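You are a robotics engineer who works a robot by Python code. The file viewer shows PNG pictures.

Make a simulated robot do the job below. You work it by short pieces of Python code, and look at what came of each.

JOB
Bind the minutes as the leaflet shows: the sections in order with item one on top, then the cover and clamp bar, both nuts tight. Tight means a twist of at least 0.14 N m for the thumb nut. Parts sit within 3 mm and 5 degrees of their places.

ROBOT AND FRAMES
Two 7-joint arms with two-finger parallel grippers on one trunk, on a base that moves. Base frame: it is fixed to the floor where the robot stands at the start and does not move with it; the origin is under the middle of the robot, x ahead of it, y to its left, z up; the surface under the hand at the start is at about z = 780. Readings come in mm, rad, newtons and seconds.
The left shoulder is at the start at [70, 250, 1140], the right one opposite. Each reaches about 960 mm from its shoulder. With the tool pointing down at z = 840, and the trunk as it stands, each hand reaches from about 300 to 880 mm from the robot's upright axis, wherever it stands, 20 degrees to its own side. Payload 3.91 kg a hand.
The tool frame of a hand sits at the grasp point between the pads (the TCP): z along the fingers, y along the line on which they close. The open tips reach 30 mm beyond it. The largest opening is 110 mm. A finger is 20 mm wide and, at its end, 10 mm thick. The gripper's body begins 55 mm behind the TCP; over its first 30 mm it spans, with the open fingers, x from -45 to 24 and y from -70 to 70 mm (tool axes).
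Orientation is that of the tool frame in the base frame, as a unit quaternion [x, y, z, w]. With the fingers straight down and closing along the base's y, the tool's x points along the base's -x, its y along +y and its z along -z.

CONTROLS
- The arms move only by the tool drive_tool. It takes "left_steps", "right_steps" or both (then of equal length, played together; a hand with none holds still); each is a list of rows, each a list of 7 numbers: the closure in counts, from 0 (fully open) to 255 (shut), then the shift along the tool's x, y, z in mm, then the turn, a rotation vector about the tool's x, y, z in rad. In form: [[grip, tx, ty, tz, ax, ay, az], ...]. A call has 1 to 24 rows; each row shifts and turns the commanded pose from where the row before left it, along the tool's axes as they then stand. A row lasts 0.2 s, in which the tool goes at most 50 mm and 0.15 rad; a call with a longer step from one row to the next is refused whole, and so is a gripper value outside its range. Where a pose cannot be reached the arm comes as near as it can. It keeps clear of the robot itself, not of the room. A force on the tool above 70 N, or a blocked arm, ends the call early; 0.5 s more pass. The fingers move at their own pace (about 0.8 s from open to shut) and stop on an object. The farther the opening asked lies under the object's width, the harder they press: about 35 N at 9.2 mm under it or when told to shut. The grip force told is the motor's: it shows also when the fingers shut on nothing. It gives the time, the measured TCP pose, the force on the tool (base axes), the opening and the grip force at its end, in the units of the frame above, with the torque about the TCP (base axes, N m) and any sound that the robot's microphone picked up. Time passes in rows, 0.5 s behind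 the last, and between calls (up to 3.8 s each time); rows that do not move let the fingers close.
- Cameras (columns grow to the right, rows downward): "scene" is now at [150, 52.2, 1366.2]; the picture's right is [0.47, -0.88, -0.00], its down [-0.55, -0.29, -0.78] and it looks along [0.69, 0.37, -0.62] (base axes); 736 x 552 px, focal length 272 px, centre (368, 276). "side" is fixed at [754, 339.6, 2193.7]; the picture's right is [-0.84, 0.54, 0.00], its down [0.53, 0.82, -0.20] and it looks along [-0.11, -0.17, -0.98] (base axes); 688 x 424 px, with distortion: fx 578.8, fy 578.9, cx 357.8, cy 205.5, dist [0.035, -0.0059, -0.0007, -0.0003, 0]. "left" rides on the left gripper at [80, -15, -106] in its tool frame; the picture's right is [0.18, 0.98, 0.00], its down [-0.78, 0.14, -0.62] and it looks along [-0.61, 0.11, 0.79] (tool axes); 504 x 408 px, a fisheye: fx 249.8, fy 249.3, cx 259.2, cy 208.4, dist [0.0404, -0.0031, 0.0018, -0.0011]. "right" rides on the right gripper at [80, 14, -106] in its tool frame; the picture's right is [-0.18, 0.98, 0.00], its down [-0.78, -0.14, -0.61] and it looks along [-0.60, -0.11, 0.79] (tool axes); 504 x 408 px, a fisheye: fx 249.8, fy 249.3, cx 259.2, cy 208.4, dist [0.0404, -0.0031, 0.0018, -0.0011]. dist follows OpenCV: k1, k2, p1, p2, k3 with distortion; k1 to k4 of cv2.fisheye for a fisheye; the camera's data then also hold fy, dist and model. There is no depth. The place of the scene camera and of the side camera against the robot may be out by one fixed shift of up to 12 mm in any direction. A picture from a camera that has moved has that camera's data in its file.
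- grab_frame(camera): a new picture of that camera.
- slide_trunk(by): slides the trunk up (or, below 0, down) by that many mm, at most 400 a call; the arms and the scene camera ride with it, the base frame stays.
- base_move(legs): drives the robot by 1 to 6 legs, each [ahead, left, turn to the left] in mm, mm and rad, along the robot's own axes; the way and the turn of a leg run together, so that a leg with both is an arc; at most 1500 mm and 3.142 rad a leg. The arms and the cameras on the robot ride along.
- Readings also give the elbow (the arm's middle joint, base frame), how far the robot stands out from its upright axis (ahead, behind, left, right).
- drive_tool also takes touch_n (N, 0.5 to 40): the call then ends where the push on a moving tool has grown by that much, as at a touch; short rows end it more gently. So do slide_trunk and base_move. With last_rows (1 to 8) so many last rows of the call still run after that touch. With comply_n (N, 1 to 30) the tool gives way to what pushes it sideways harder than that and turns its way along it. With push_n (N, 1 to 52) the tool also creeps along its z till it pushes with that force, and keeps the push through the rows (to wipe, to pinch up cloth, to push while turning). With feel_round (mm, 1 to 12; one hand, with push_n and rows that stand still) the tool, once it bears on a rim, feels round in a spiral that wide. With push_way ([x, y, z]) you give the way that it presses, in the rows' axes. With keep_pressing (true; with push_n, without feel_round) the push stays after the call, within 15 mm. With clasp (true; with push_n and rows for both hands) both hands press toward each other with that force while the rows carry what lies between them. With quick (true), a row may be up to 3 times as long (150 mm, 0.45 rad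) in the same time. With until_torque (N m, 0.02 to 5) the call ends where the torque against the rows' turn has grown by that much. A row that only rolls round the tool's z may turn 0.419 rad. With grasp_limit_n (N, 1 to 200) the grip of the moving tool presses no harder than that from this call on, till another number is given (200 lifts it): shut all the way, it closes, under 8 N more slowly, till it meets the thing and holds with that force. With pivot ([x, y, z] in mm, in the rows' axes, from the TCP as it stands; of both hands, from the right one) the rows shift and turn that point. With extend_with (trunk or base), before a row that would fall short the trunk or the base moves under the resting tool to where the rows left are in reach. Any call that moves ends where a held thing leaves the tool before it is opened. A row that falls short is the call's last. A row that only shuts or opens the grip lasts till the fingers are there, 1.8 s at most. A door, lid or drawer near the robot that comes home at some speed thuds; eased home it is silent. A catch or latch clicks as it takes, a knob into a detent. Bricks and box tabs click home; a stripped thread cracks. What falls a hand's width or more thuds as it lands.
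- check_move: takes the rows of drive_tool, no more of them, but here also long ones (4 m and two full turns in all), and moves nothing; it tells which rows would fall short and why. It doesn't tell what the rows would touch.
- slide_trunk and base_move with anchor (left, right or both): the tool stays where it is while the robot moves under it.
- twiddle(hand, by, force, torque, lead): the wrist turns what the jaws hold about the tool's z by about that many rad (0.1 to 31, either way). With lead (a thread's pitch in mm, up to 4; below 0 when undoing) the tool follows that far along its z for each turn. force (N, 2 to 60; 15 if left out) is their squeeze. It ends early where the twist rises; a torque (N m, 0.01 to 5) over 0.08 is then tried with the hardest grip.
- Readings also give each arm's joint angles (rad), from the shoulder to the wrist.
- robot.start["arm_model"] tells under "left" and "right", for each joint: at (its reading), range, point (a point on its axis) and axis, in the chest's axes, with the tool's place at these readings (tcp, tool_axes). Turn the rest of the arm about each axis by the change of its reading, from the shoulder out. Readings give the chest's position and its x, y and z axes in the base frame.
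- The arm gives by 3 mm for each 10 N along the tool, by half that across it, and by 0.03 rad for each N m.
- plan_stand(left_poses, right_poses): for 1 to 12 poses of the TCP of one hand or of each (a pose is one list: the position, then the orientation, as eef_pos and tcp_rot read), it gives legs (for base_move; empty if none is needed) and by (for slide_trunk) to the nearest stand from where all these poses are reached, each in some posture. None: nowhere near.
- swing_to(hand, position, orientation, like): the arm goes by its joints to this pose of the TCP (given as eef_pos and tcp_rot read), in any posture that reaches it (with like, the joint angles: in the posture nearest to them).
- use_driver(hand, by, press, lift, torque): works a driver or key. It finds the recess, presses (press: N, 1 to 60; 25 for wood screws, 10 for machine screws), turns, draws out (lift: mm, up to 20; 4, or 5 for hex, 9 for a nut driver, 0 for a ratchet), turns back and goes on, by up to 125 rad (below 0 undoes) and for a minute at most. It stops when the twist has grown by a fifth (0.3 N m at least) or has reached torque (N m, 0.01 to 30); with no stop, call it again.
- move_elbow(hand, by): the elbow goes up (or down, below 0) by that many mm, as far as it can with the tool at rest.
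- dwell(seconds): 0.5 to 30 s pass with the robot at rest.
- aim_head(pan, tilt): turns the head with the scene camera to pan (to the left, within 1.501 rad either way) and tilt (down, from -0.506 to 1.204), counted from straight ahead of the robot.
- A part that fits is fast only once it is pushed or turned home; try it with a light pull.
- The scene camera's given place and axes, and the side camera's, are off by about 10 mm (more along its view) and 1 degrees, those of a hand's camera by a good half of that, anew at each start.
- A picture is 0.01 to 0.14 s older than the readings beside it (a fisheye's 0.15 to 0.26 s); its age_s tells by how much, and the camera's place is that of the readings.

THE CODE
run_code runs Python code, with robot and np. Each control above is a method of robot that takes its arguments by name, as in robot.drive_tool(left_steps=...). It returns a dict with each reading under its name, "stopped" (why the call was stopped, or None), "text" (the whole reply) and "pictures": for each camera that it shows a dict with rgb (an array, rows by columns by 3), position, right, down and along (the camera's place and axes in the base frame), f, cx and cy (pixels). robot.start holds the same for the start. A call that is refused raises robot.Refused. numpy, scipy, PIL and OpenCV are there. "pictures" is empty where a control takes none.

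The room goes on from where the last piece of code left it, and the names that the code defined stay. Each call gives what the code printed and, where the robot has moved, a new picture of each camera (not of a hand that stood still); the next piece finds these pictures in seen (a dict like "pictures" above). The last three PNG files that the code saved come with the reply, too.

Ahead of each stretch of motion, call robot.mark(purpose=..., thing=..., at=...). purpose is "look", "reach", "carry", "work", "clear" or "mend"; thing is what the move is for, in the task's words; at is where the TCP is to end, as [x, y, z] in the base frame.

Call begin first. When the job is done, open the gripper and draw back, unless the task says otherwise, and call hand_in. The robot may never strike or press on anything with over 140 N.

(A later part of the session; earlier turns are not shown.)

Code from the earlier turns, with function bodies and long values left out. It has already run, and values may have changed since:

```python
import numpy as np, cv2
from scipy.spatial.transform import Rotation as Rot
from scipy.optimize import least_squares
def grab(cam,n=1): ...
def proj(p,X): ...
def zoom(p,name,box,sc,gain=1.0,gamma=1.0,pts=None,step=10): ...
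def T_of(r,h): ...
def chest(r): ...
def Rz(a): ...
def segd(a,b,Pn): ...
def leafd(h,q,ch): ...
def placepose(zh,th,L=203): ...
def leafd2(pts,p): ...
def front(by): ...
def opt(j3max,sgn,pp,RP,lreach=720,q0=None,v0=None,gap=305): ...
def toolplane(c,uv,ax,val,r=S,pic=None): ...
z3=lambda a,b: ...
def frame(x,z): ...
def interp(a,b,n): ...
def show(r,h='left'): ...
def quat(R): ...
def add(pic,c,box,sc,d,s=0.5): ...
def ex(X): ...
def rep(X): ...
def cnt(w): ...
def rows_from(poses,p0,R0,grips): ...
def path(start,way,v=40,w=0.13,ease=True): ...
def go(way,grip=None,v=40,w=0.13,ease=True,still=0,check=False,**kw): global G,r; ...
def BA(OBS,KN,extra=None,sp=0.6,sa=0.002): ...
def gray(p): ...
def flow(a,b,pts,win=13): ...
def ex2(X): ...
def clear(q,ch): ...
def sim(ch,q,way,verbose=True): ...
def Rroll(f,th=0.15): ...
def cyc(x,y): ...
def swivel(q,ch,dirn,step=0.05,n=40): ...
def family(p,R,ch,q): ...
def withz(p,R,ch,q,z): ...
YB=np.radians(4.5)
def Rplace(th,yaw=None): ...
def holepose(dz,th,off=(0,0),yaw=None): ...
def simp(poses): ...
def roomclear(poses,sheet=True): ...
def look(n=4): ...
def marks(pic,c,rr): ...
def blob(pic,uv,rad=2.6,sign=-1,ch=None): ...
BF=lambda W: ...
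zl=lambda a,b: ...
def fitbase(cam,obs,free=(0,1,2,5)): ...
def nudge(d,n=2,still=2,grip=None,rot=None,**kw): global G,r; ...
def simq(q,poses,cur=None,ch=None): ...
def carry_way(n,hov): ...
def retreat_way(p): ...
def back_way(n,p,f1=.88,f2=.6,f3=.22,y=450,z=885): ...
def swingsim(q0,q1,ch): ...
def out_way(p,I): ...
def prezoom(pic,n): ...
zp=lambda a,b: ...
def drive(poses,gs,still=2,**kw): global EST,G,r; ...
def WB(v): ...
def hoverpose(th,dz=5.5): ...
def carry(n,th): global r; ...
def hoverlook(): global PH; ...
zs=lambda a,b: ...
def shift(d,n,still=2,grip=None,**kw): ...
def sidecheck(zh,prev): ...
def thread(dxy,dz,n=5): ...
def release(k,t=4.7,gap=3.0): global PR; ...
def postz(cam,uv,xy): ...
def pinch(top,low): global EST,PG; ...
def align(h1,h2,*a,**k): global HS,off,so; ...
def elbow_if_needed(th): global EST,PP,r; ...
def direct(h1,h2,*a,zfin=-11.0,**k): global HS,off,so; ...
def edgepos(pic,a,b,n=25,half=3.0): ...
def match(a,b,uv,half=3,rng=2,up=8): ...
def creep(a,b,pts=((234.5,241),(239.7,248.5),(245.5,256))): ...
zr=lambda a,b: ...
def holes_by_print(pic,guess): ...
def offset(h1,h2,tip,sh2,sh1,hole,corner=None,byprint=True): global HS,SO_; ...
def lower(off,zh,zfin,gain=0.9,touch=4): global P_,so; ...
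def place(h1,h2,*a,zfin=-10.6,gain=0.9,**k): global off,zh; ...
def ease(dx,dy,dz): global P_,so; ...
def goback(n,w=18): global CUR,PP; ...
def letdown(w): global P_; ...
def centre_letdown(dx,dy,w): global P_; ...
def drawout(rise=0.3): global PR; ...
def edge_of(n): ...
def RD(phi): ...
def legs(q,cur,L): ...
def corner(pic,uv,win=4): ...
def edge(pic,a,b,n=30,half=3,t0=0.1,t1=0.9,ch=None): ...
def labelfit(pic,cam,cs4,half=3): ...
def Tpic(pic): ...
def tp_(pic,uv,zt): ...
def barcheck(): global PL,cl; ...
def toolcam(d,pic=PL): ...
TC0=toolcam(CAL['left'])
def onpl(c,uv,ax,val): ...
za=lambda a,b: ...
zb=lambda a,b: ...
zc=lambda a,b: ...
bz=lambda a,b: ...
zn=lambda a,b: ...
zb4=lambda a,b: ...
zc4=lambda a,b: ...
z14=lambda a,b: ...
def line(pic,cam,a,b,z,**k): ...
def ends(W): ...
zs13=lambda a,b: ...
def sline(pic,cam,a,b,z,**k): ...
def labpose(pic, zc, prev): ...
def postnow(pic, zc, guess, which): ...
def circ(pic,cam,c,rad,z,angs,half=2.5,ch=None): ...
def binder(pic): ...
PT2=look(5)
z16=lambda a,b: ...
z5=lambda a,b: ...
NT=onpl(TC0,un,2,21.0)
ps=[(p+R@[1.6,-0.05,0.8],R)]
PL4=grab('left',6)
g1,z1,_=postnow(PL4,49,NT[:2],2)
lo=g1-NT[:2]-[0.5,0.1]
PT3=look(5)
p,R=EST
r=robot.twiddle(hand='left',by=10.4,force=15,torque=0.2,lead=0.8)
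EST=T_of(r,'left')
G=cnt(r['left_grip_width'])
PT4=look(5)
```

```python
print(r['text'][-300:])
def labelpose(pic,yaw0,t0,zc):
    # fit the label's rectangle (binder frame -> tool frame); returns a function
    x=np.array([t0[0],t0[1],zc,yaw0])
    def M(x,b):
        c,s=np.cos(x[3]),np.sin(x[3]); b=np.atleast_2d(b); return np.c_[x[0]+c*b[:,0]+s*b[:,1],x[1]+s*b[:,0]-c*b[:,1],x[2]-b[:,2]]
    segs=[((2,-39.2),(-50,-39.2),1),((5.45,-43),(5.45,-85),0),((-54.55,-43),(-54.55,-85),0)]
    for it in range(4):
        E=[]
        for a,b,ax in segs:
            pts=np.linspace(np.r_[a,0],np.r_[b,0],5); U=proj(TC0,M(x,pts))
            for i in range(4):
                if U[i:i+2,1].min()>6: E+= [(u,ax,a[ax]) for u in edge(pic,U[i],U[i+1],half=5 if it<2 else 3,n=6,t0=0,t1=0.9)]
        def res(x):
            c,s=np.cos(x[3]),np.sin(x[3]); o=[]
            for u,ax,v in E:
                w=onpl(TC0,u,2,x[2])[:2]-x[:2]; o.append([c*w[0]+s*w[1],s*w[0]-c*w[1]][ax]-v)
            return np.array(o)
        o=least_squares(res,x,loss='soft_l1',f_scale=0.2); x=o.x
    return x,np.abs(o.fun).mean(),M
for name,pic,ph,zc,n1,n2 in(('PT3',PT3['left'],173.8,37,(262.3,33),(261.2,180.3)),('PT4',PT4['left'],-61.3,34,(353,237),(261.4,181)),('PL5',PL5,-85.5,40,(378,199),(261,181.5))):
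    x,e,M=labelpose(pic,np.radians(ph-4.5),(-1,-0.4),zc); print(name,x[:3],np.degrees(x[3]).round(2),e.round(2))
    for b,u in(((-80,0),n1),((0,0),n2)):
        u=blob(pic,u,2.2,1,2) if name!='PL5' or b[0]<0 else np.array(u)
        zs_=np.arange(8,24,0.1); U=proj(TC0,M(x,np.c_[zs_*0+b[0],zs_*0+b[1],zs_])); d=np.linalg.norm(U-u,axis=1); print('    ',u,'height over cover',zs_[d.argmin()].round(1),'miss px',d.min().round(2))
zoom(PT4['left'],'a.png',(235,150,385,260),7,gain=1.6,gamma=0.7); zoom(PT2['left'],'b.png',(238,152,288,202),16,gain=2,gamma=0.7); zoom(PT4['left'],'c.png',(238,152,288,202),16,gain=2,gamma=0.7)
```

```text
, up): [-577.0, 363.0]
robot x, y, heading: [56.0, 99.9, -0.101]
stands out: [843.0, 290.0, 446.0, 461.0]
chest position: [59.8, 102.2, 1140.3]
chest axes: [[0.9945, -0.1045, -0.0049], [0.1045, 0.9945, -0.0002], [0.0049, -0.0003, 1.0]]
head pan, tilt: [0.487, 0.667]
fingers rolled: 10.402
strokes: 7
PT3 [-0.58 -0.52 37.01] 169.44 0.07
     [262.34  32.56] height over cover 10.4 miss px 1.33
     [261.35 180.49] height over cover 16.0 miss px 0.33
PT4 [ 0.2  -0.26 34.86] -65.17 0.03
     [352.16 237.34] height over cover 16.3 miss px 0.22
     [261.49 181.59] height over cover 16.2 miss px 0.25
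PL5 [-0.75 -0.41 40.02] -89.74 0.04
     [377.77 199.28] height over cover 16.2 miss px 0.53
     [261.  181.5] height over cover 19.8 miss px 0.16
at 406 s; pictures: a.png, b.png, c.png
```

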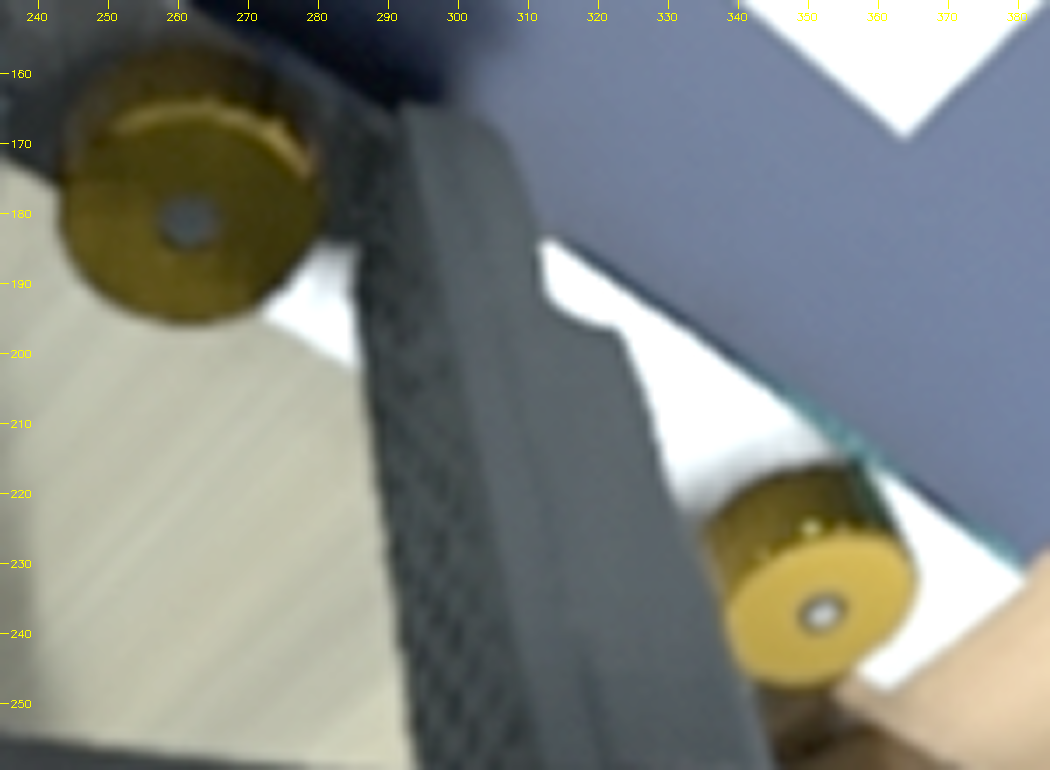

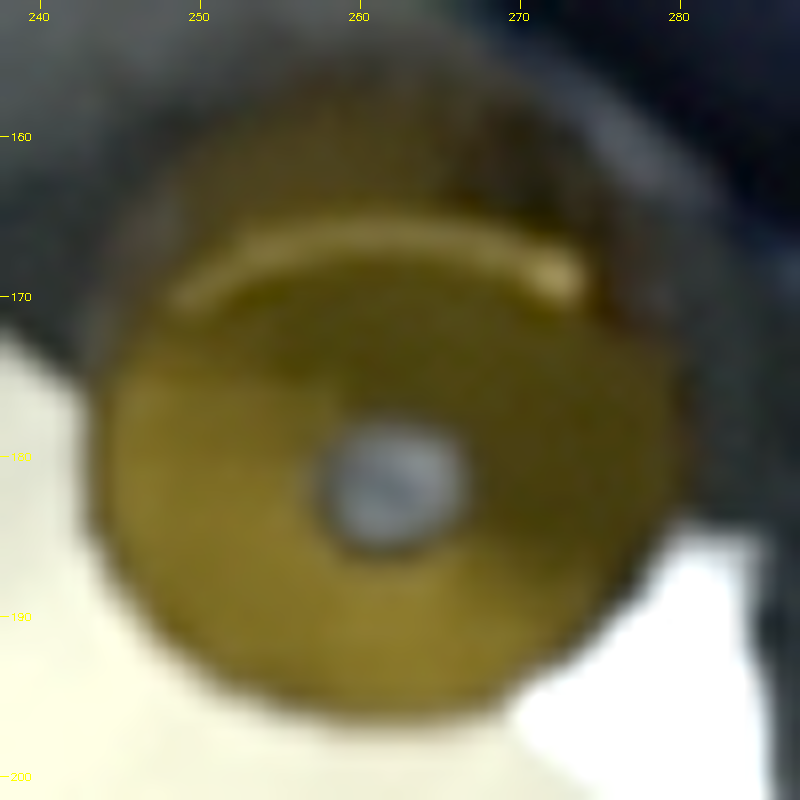

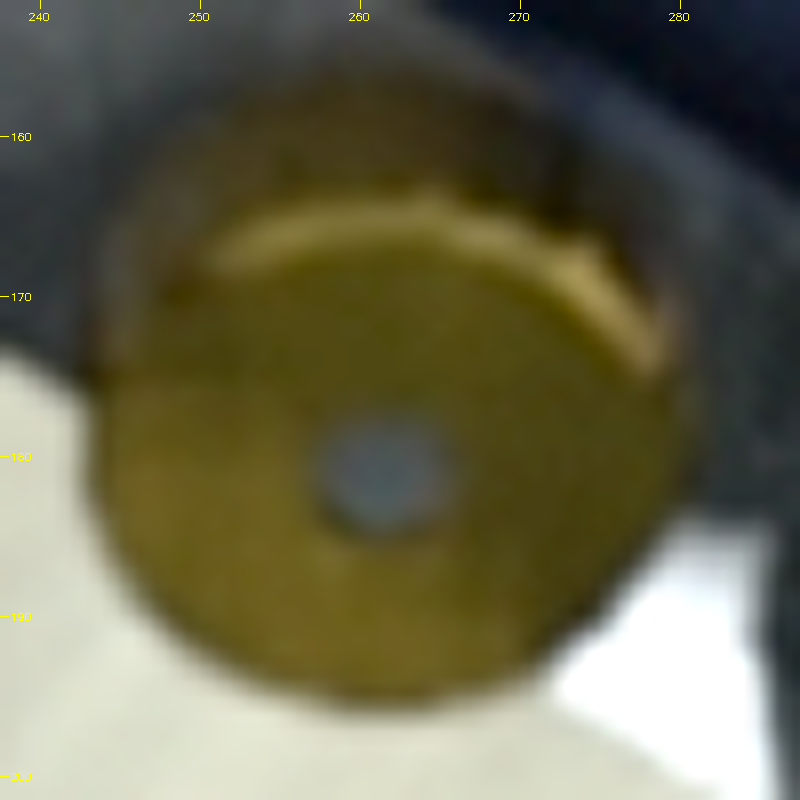

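```python
p,R=EST
robot.mark(purpose='work',thing='thumb nut',at=(p+R@[0.8,0.1,-1.2]).tolist())
r=robot.drive_tool(left_steps=[[G,0.8,0.1,-1.2,0,0,0],[255,0,0,0,0,0,0]],grasp_limit_n=200); G=255; show(r)
Ra=T_of(r,'left')[1]
r=robot.drive_tool(left_steps=[[255,0,0,0.006,0,0,0.045]]*24,until_torque=0.22); show(r); print(r['text'][-400:])
EST=T_of(r,'left'); print('turned',Rot.from_matrix(Ra.T@EST[1]).as_rotvec().round(3).tolist(),BF(EST[0]))
PT5=look(4); print(binder(PT5['side'])); zoom(PT5['left'],'a.png',(200,120,330,230),8,gain=1.6,gamma=0.7)
```

```text
t 406.3 stop None p [828.  189.  860.6] F [-1.2, 0.7, 0.2] T [-0.02, 0.0, 0.01] w 20.5 35.2
   q [1.414, 0.353, -1.504, 0.993, -1.705, 1.497, -0.323] elb [536.4, 424.1, 1084.0] chest [59.8, 102.3, 1140.3] []
t 409.1 stop stopped in row 10 (left hand): the torque grew by the amount asked; the commanded pose is now the measured one p [827.6 188.5 860.5] F [1.0, -0.6, 0.0] T [0.01, 0.0, -0.1] w 19.2 34.7
   q [1.419, 0.356, -1.518, 1.004, -1.702, 1.489, -0.696] elb [537.3, 423.7, 1083.2] chest [59.9, 102.1, 1140.3] []

trunk travel left (down, up): [-577.0, 363.0]
robot x, y, heading: [55.9, 99.9, -0.101]
stands out: [820.0, 290.0, 446.0, 461.0]
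chest position: [59.9, 102.1, 1140.3]
chest axes: [[0.9945, -0.1046, -0.005], [0.1046, 0.9945, -0.0001], [0.0049, -0.0004, 1.0]]
head pan, tilt: [0.487, 0.667]
stopped in row 10 (left hand): the torque grew by the amount asked; the commanded pose is now the measured one
turned [0.009, 0.002, 0.38] [42.36  2.89 19.58]
[[-14.82, -15.16], [45.5, 45.89], [-168.71, -168.96], [-73.79, -75.1]]
at 409 s; pictures: scene, left, side, a.png
```

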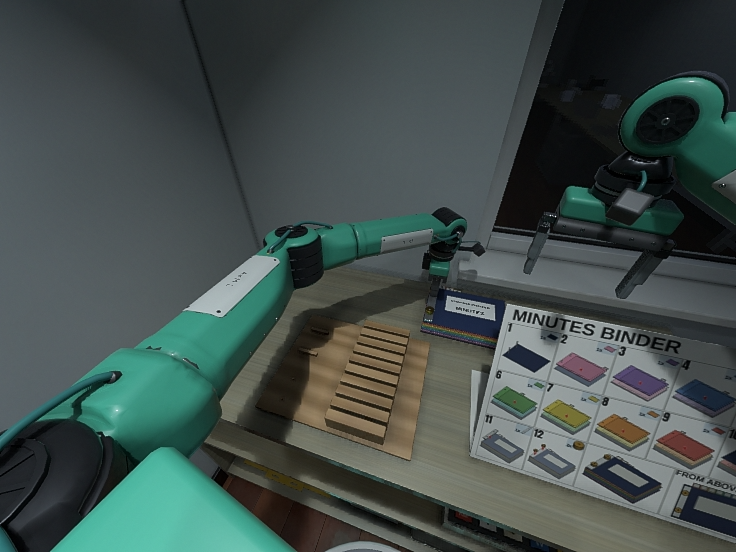

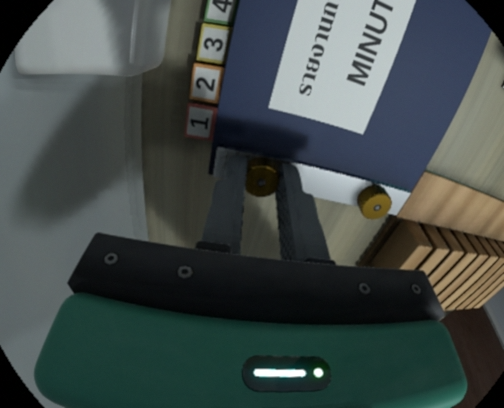

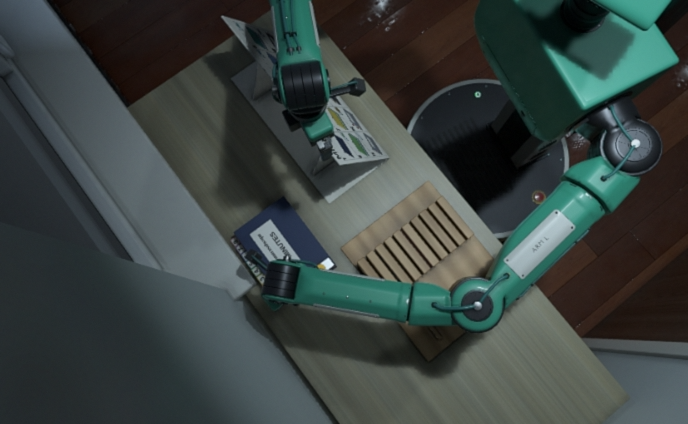

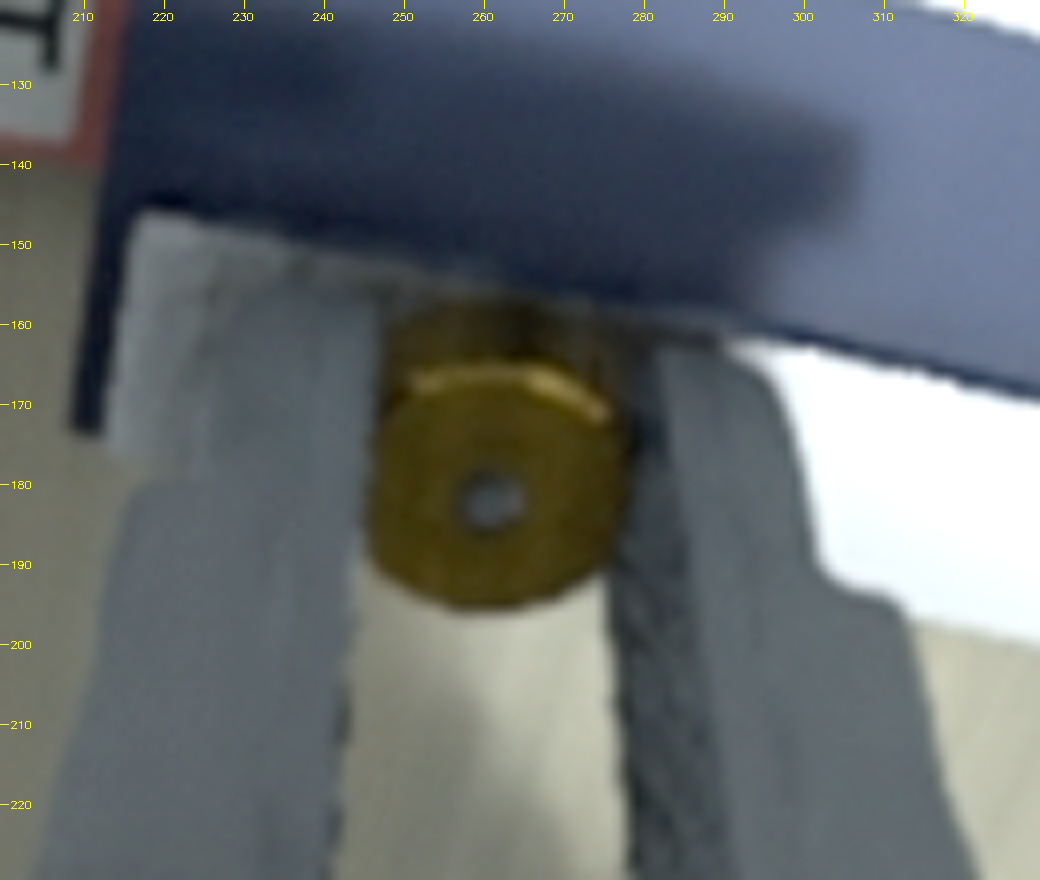

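```python
Ra=T_of(r,'left')[1]
r=robot.drive_tool(left_steps=[[255,0,0,0.004,0,0,0.035]]*3,until_torque=0.4); show(r)
EST=T_of(r,'left'); print('turned',Rot.from_matrix(Ra.T@EST[1]).as_rotvec().round(3).tolist())
PT5=look(4); print(binder(PT5['side']))
x,e,M=labelpose(PT5['left'],np.radians(-89-4.5),(-1,-0.4),37); print(x[:3],np.degrees(x[3]),np.degrees(np.arctan2(EST[1][1,0],EST[1][0,0])))
```

```text
t 410.2 stop stopped in row 3 (left hand): the torque grew by the amount asked; the commanded pose is now the measured one p [828.2 184.9 860.6] F [1.1, -1.0, -0.3] T [-0.04, 0.01, 0.04] w 19.7 35.2
   q [1.419, 0.353, -1.517, 0.997, -1.696, 1.491, -0.735] elb [537.2, 425.6, 1084.4] chest [59.8, 102.1, 1140.4] []
turned [-0.007, 0.001, 0.034]
[[-14.82, -15.22], [45.09, 45.86], [-168.71, -168.97], [-73.77, -75.0]]
[-1.53 -0.46 36.63] -89.04553523430167 -85.05609799676186
at 410 s; pictures: scene, side
```

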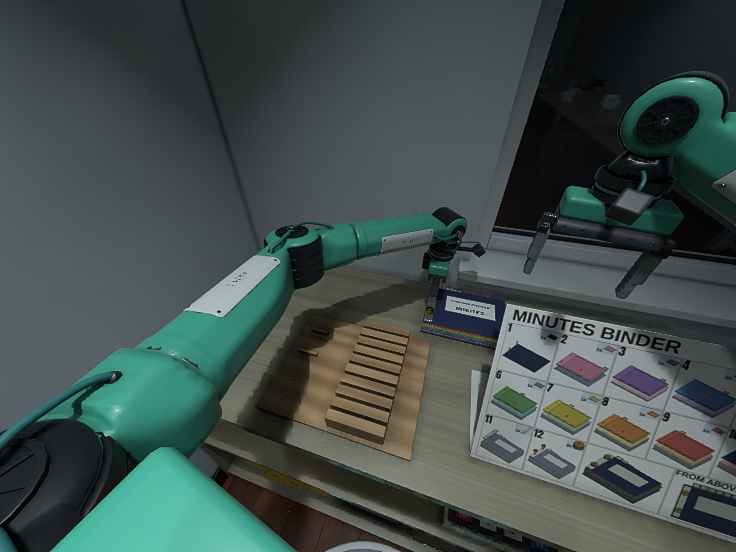

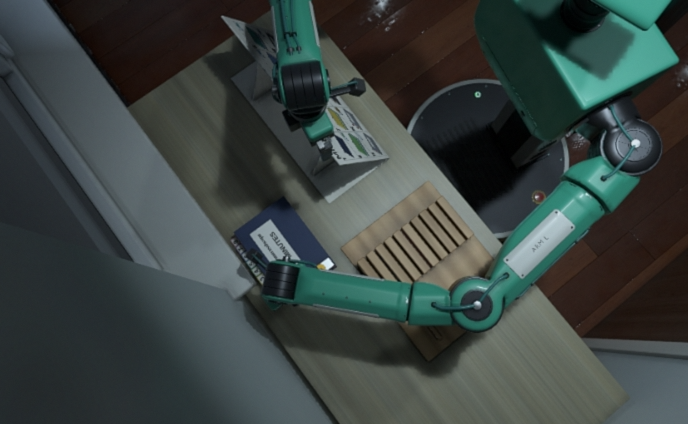

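```python
p,R=EST; g32=cnt(33)
D=Rz(YB)@np.array([-80.,0,0])
ps=[(p,R),(p+[0,0,11],R),(p+0.15*D+[0,0,19],R),(p+0.55*D+[0,0,21],R),(p+0.93*D+[0,0,18],R),(p+D+[0,0,9],R),(p+D+[0,0,1.0],R)]
robot.mark(purpose='reach',thing='thumb nut',at=ps[-1][0].tolist())
drive(ps,[g32]*len(ps),still=2)
PT6=grab('left',5); zoom(PT6,'a.png',(200,120,330,230),8,gain=1.6,gamma=0.7)
x,e,M=labelpose(PT6,np.radians(-89),(-1,-80.4),37); print(x[:3],np.degrees(x[3]),e,'post1',M(x,[-80,0,0]))
u=blob(PT6,(261,181),4,1,2); print(u,onpl(TC0,u,2,x[2]-16.2))
```

```text
t 412.3 stop None p [746.7 179.8 862.2] F [0.7, 0.0, -0.4] T [-0.01, 0.02, -0.04] w 33.8 0.1
   q [1.403, 0.496, -1.525, 1.381, -1.716, 1.508, -0.494] elb [518.9, 478.7, 1083.6] chest [59.5, 102.4, 1140.4] []
   rows 9 meas-cmd [-1.75  1.18  0.6 ] [0.0, 0.0, 0.0] BF [-38.98   0.56  21.28]
[ -0.64 -80.95  38.77] -89.14392856705089 0.04613885244330404 post1 [[-1.83 -0.96 38.77]]
[258.42 180.79] [-2.05 -1.78 22.57]
at 412 s; pictures: scene, left, side, a.png
```

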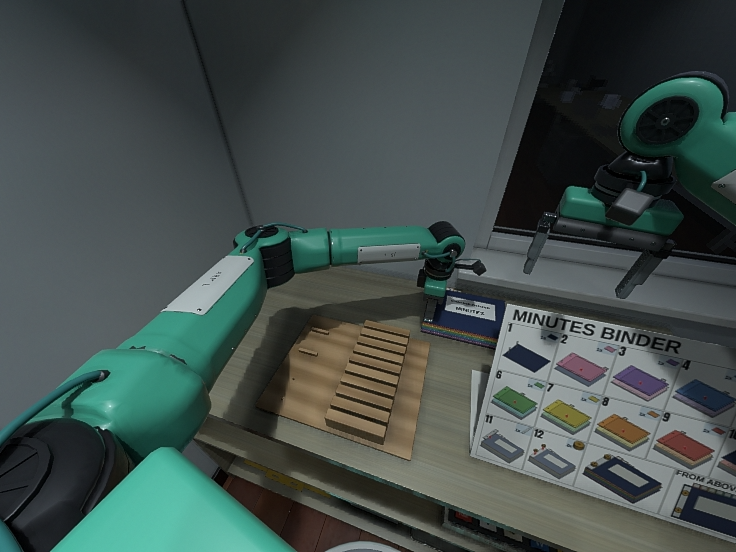

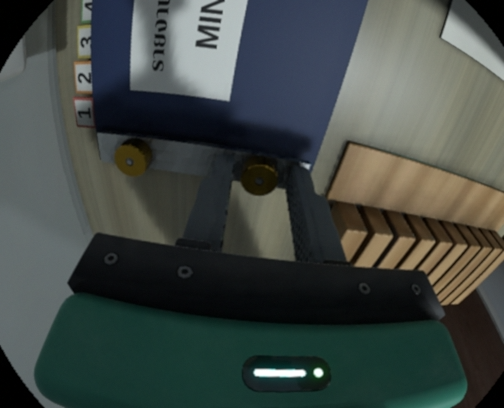

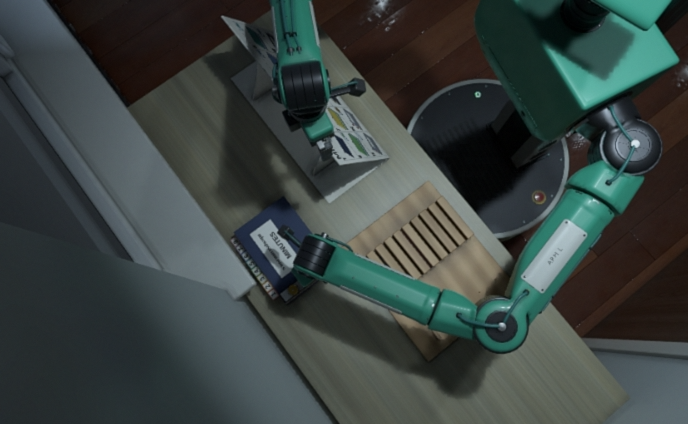

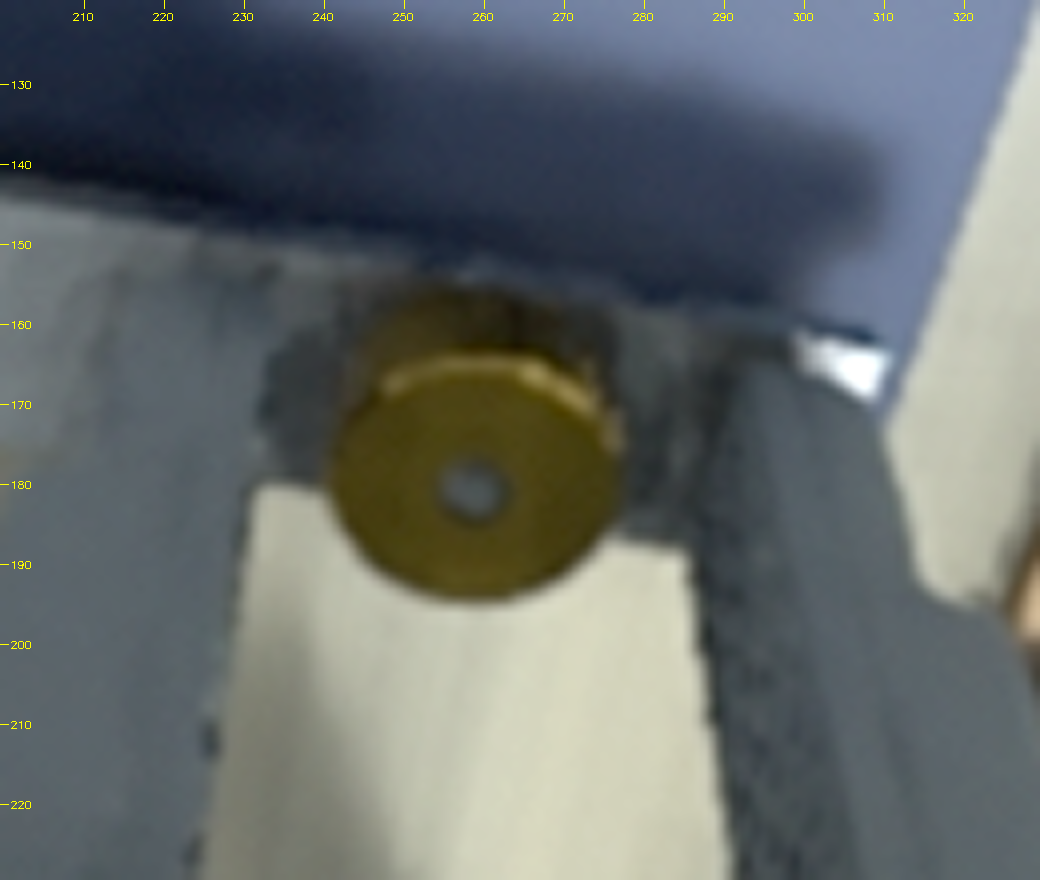

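```python
p,R=EST
robot.mark(purpose='work',thing='thumb nut',at=(p+R@[-0.6,-1.3,1.5]).tolist())
r=robot.drive_tool(left_steps=[[G,-0.6,-1.3,1.5,0,0,0],[255,0,0,0,0,0,0]]); G=255; show(r)
Ra=T_of(r,'left')[1]
r=robot.drive_tool(left_steps=[[255,0,0,0.005,0,0,0.04]]*24,until_torque=0.25); show(r); print([l for l in r['text'].split('\n') if not l.startswith(('left','right','chest','trunk','robot','stands','head'))])
EST=T_of(r,'left'); print('turned',Rot.from_matrix(Ra.T@EST[1]).as_rotvec().round(3).tolist(),BF(EST[0]))
PT7=look(4); print(binder(PT7['side'])); zoom(PT7['left'],'a.png',(200,120,330,230),8,gain=1.6,gamma=0.7)
```

```text
t 413.0 stop None p [747.8 180.3 861.2] F [-0.4, 0.4, 1.3] T [0.02, -0.03, 0.01] w 19.8 35.0
   q [1.4, 0.492, -1.525, 1.374, -1.716, 1.504, -0.499] elb [523.5, 476.8, 1081.5] chest [59.5, 102.4, 1140.4] []
t 414.0 stop stopped in row 3 (left hand): the torque grew by the amount asked; the commanded pose is now the measured one p [747.7 180.7 861.1] F [-0.5, -0.1, 1.5] T [0.02, 0.02, -0.04] w 19.8 34.8
   q [1.401, 0.494, -1.527, 1.375, -1.716, 1.503, -0.548] elb [522.1, 478.6, 1083.0] chest [59.6, 102.4, 1140.3] []
['time_s: 414.0', 'stopped in row 3 (left hand): the torque grew by the amount asked; the commanded pose is now the measured one']
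turned [0.002, -0.001, 0.052] [-37.91   1.38  20.18]
[[-14.79, -15.22], [46.41, 45.88], [-168.71, -168.96], [-74.38, -75.24]]
at 414 s; pictures: scene, left, side, a.png
```

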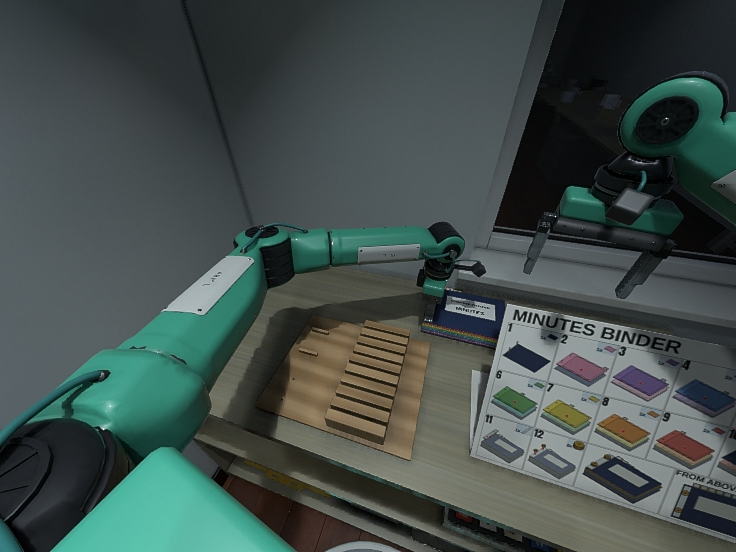

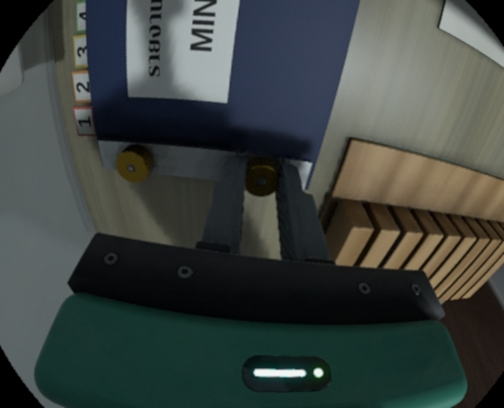

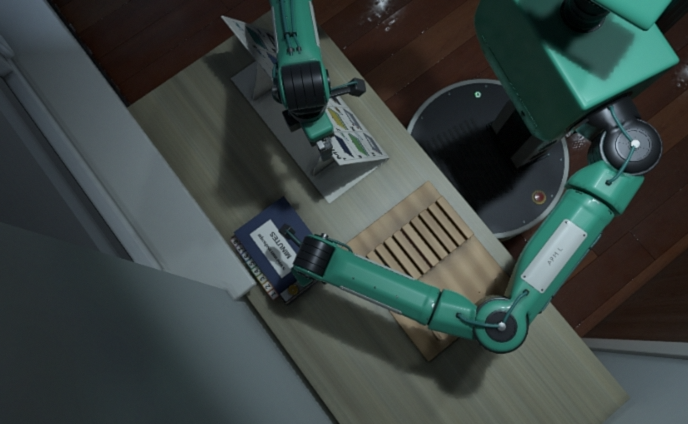

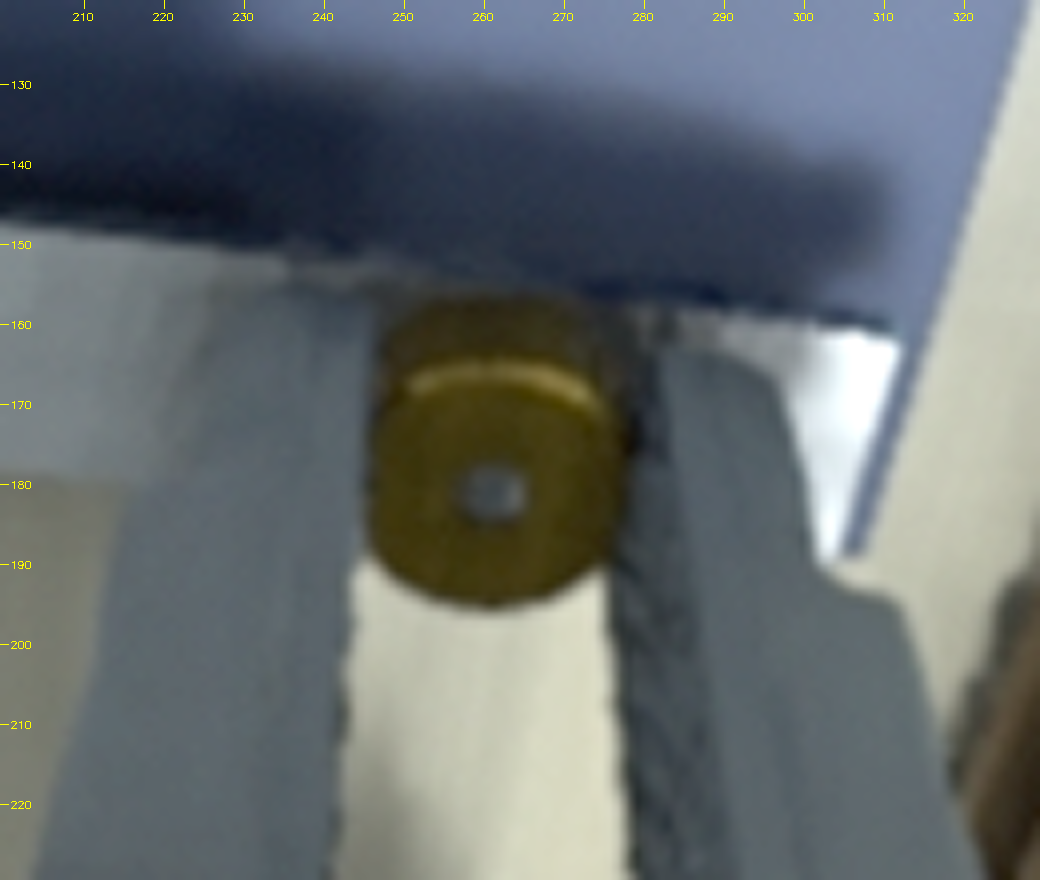

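```python
p,R=EST; goal=np.array([655.,300,965])
ps=path(EST,[(p+[-2,2,30],R),((715,220,935),R),(goal,R)],v=40,w=0.14); q=simp(ps); print(len(ps))
if q is not None:
    robot.mark(purpose='clear',thing='thumb nut',at=goal.tolist())
    gs=[cnt(40)]+list(np.round(np.linspace(cnt(45),0,4)))+[0]*(len(ps)-4)
    drive([(p,R)]+ps,gs,still=2)
    PF=look(6); SF=grab('scene',8)
    zoom(PF['side'],'a.png',(225,190,345,312),8,gamma=0.8); zoom(PF['left'],'b.png',(60,0,330,190),4,gain=1.2,gamma=0.7); zoom(SF,'c.png',(410,275,520,355),9,gain=1.2,gamma=0.7)
```

```text
end q [1.51, 0.88, -1.45, 1.83, -1.59, 1.65, -0.49] elbow [ 450.  609. 1127.] clear rack/table/wall [ 94. 238. 156.]
6
t 416.1 stop None p [655.4 301.  964.2] F [0.7, 0.4, -0.6] T [0.0, 0.0, 0.01] w 110.1 0.0
   q [1.503, 0.881, -1.44, 1.836, -1.604, 1.655, -0.482] elb [447.0, 609.3, 1124.0] chest [58.4, 102.2, 1142.2] []
   rows 9 meas-cmd [ 0.4  1.  -0.8] [-0.08, -0.24, -0.0] BF [-120.49  128.55  123.28]
at 416 s; pictures: scene, left, side, a.png, b.png, c.png
```

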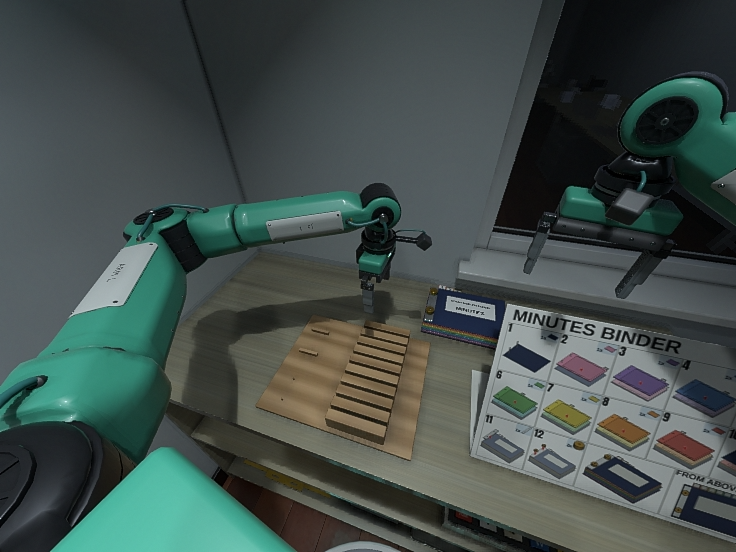

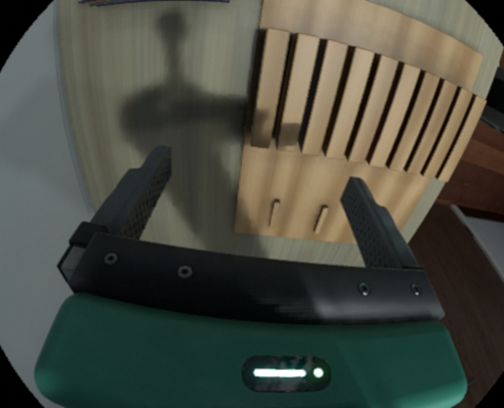

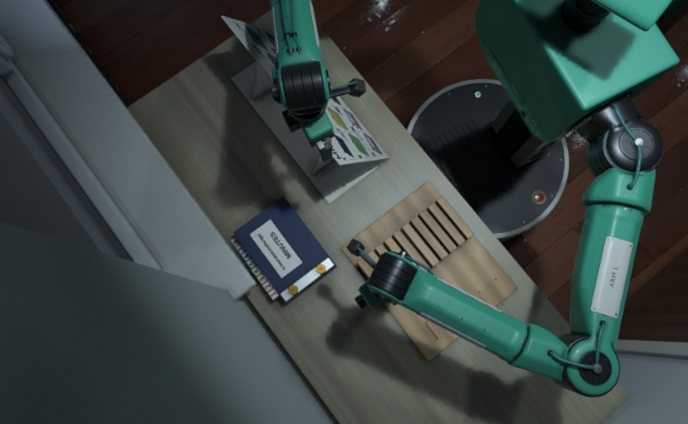

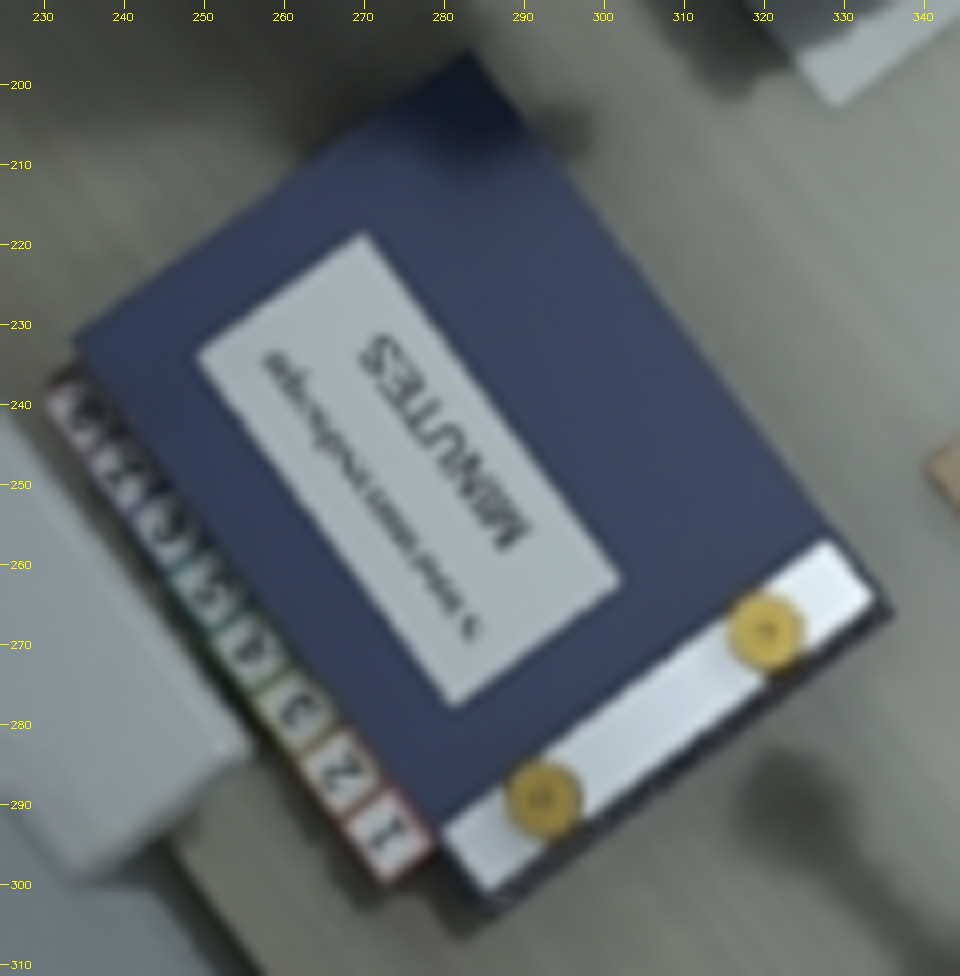

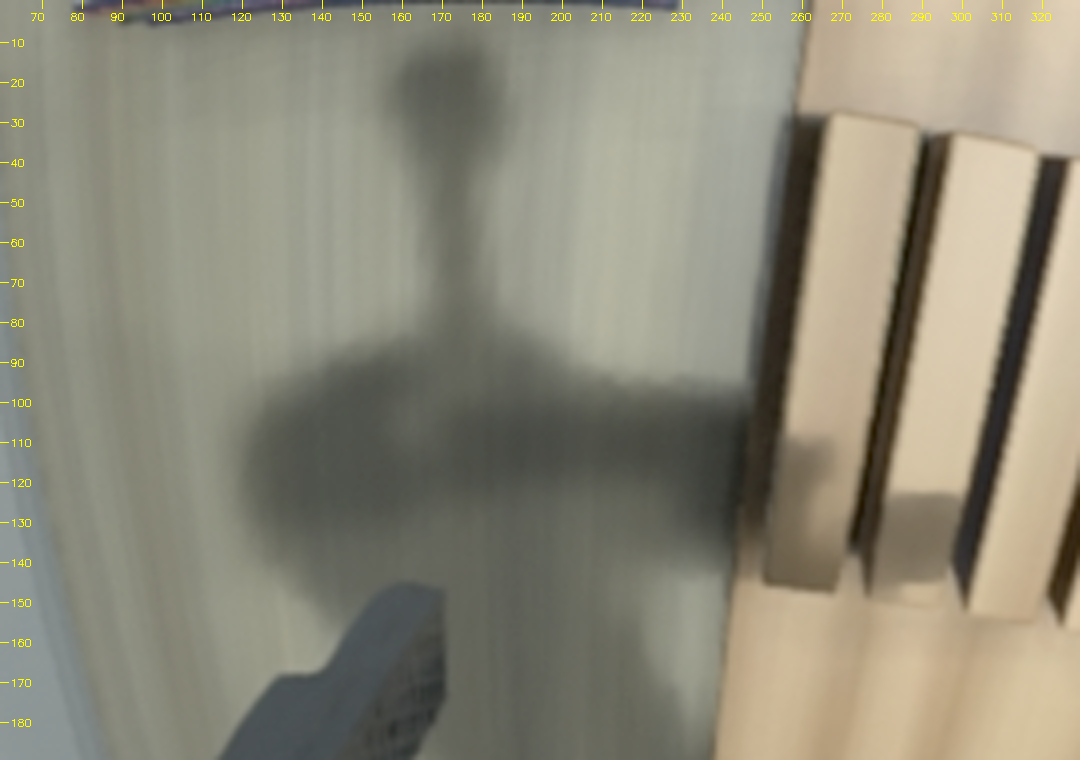

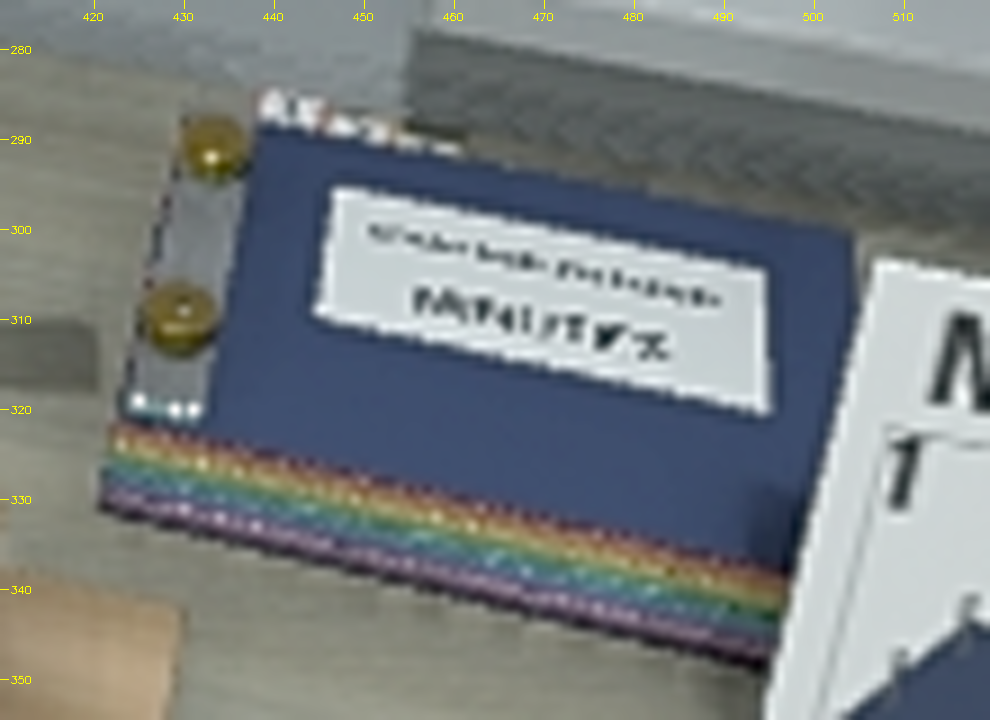

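Request:
hand_in()

```text
Handed in.
```

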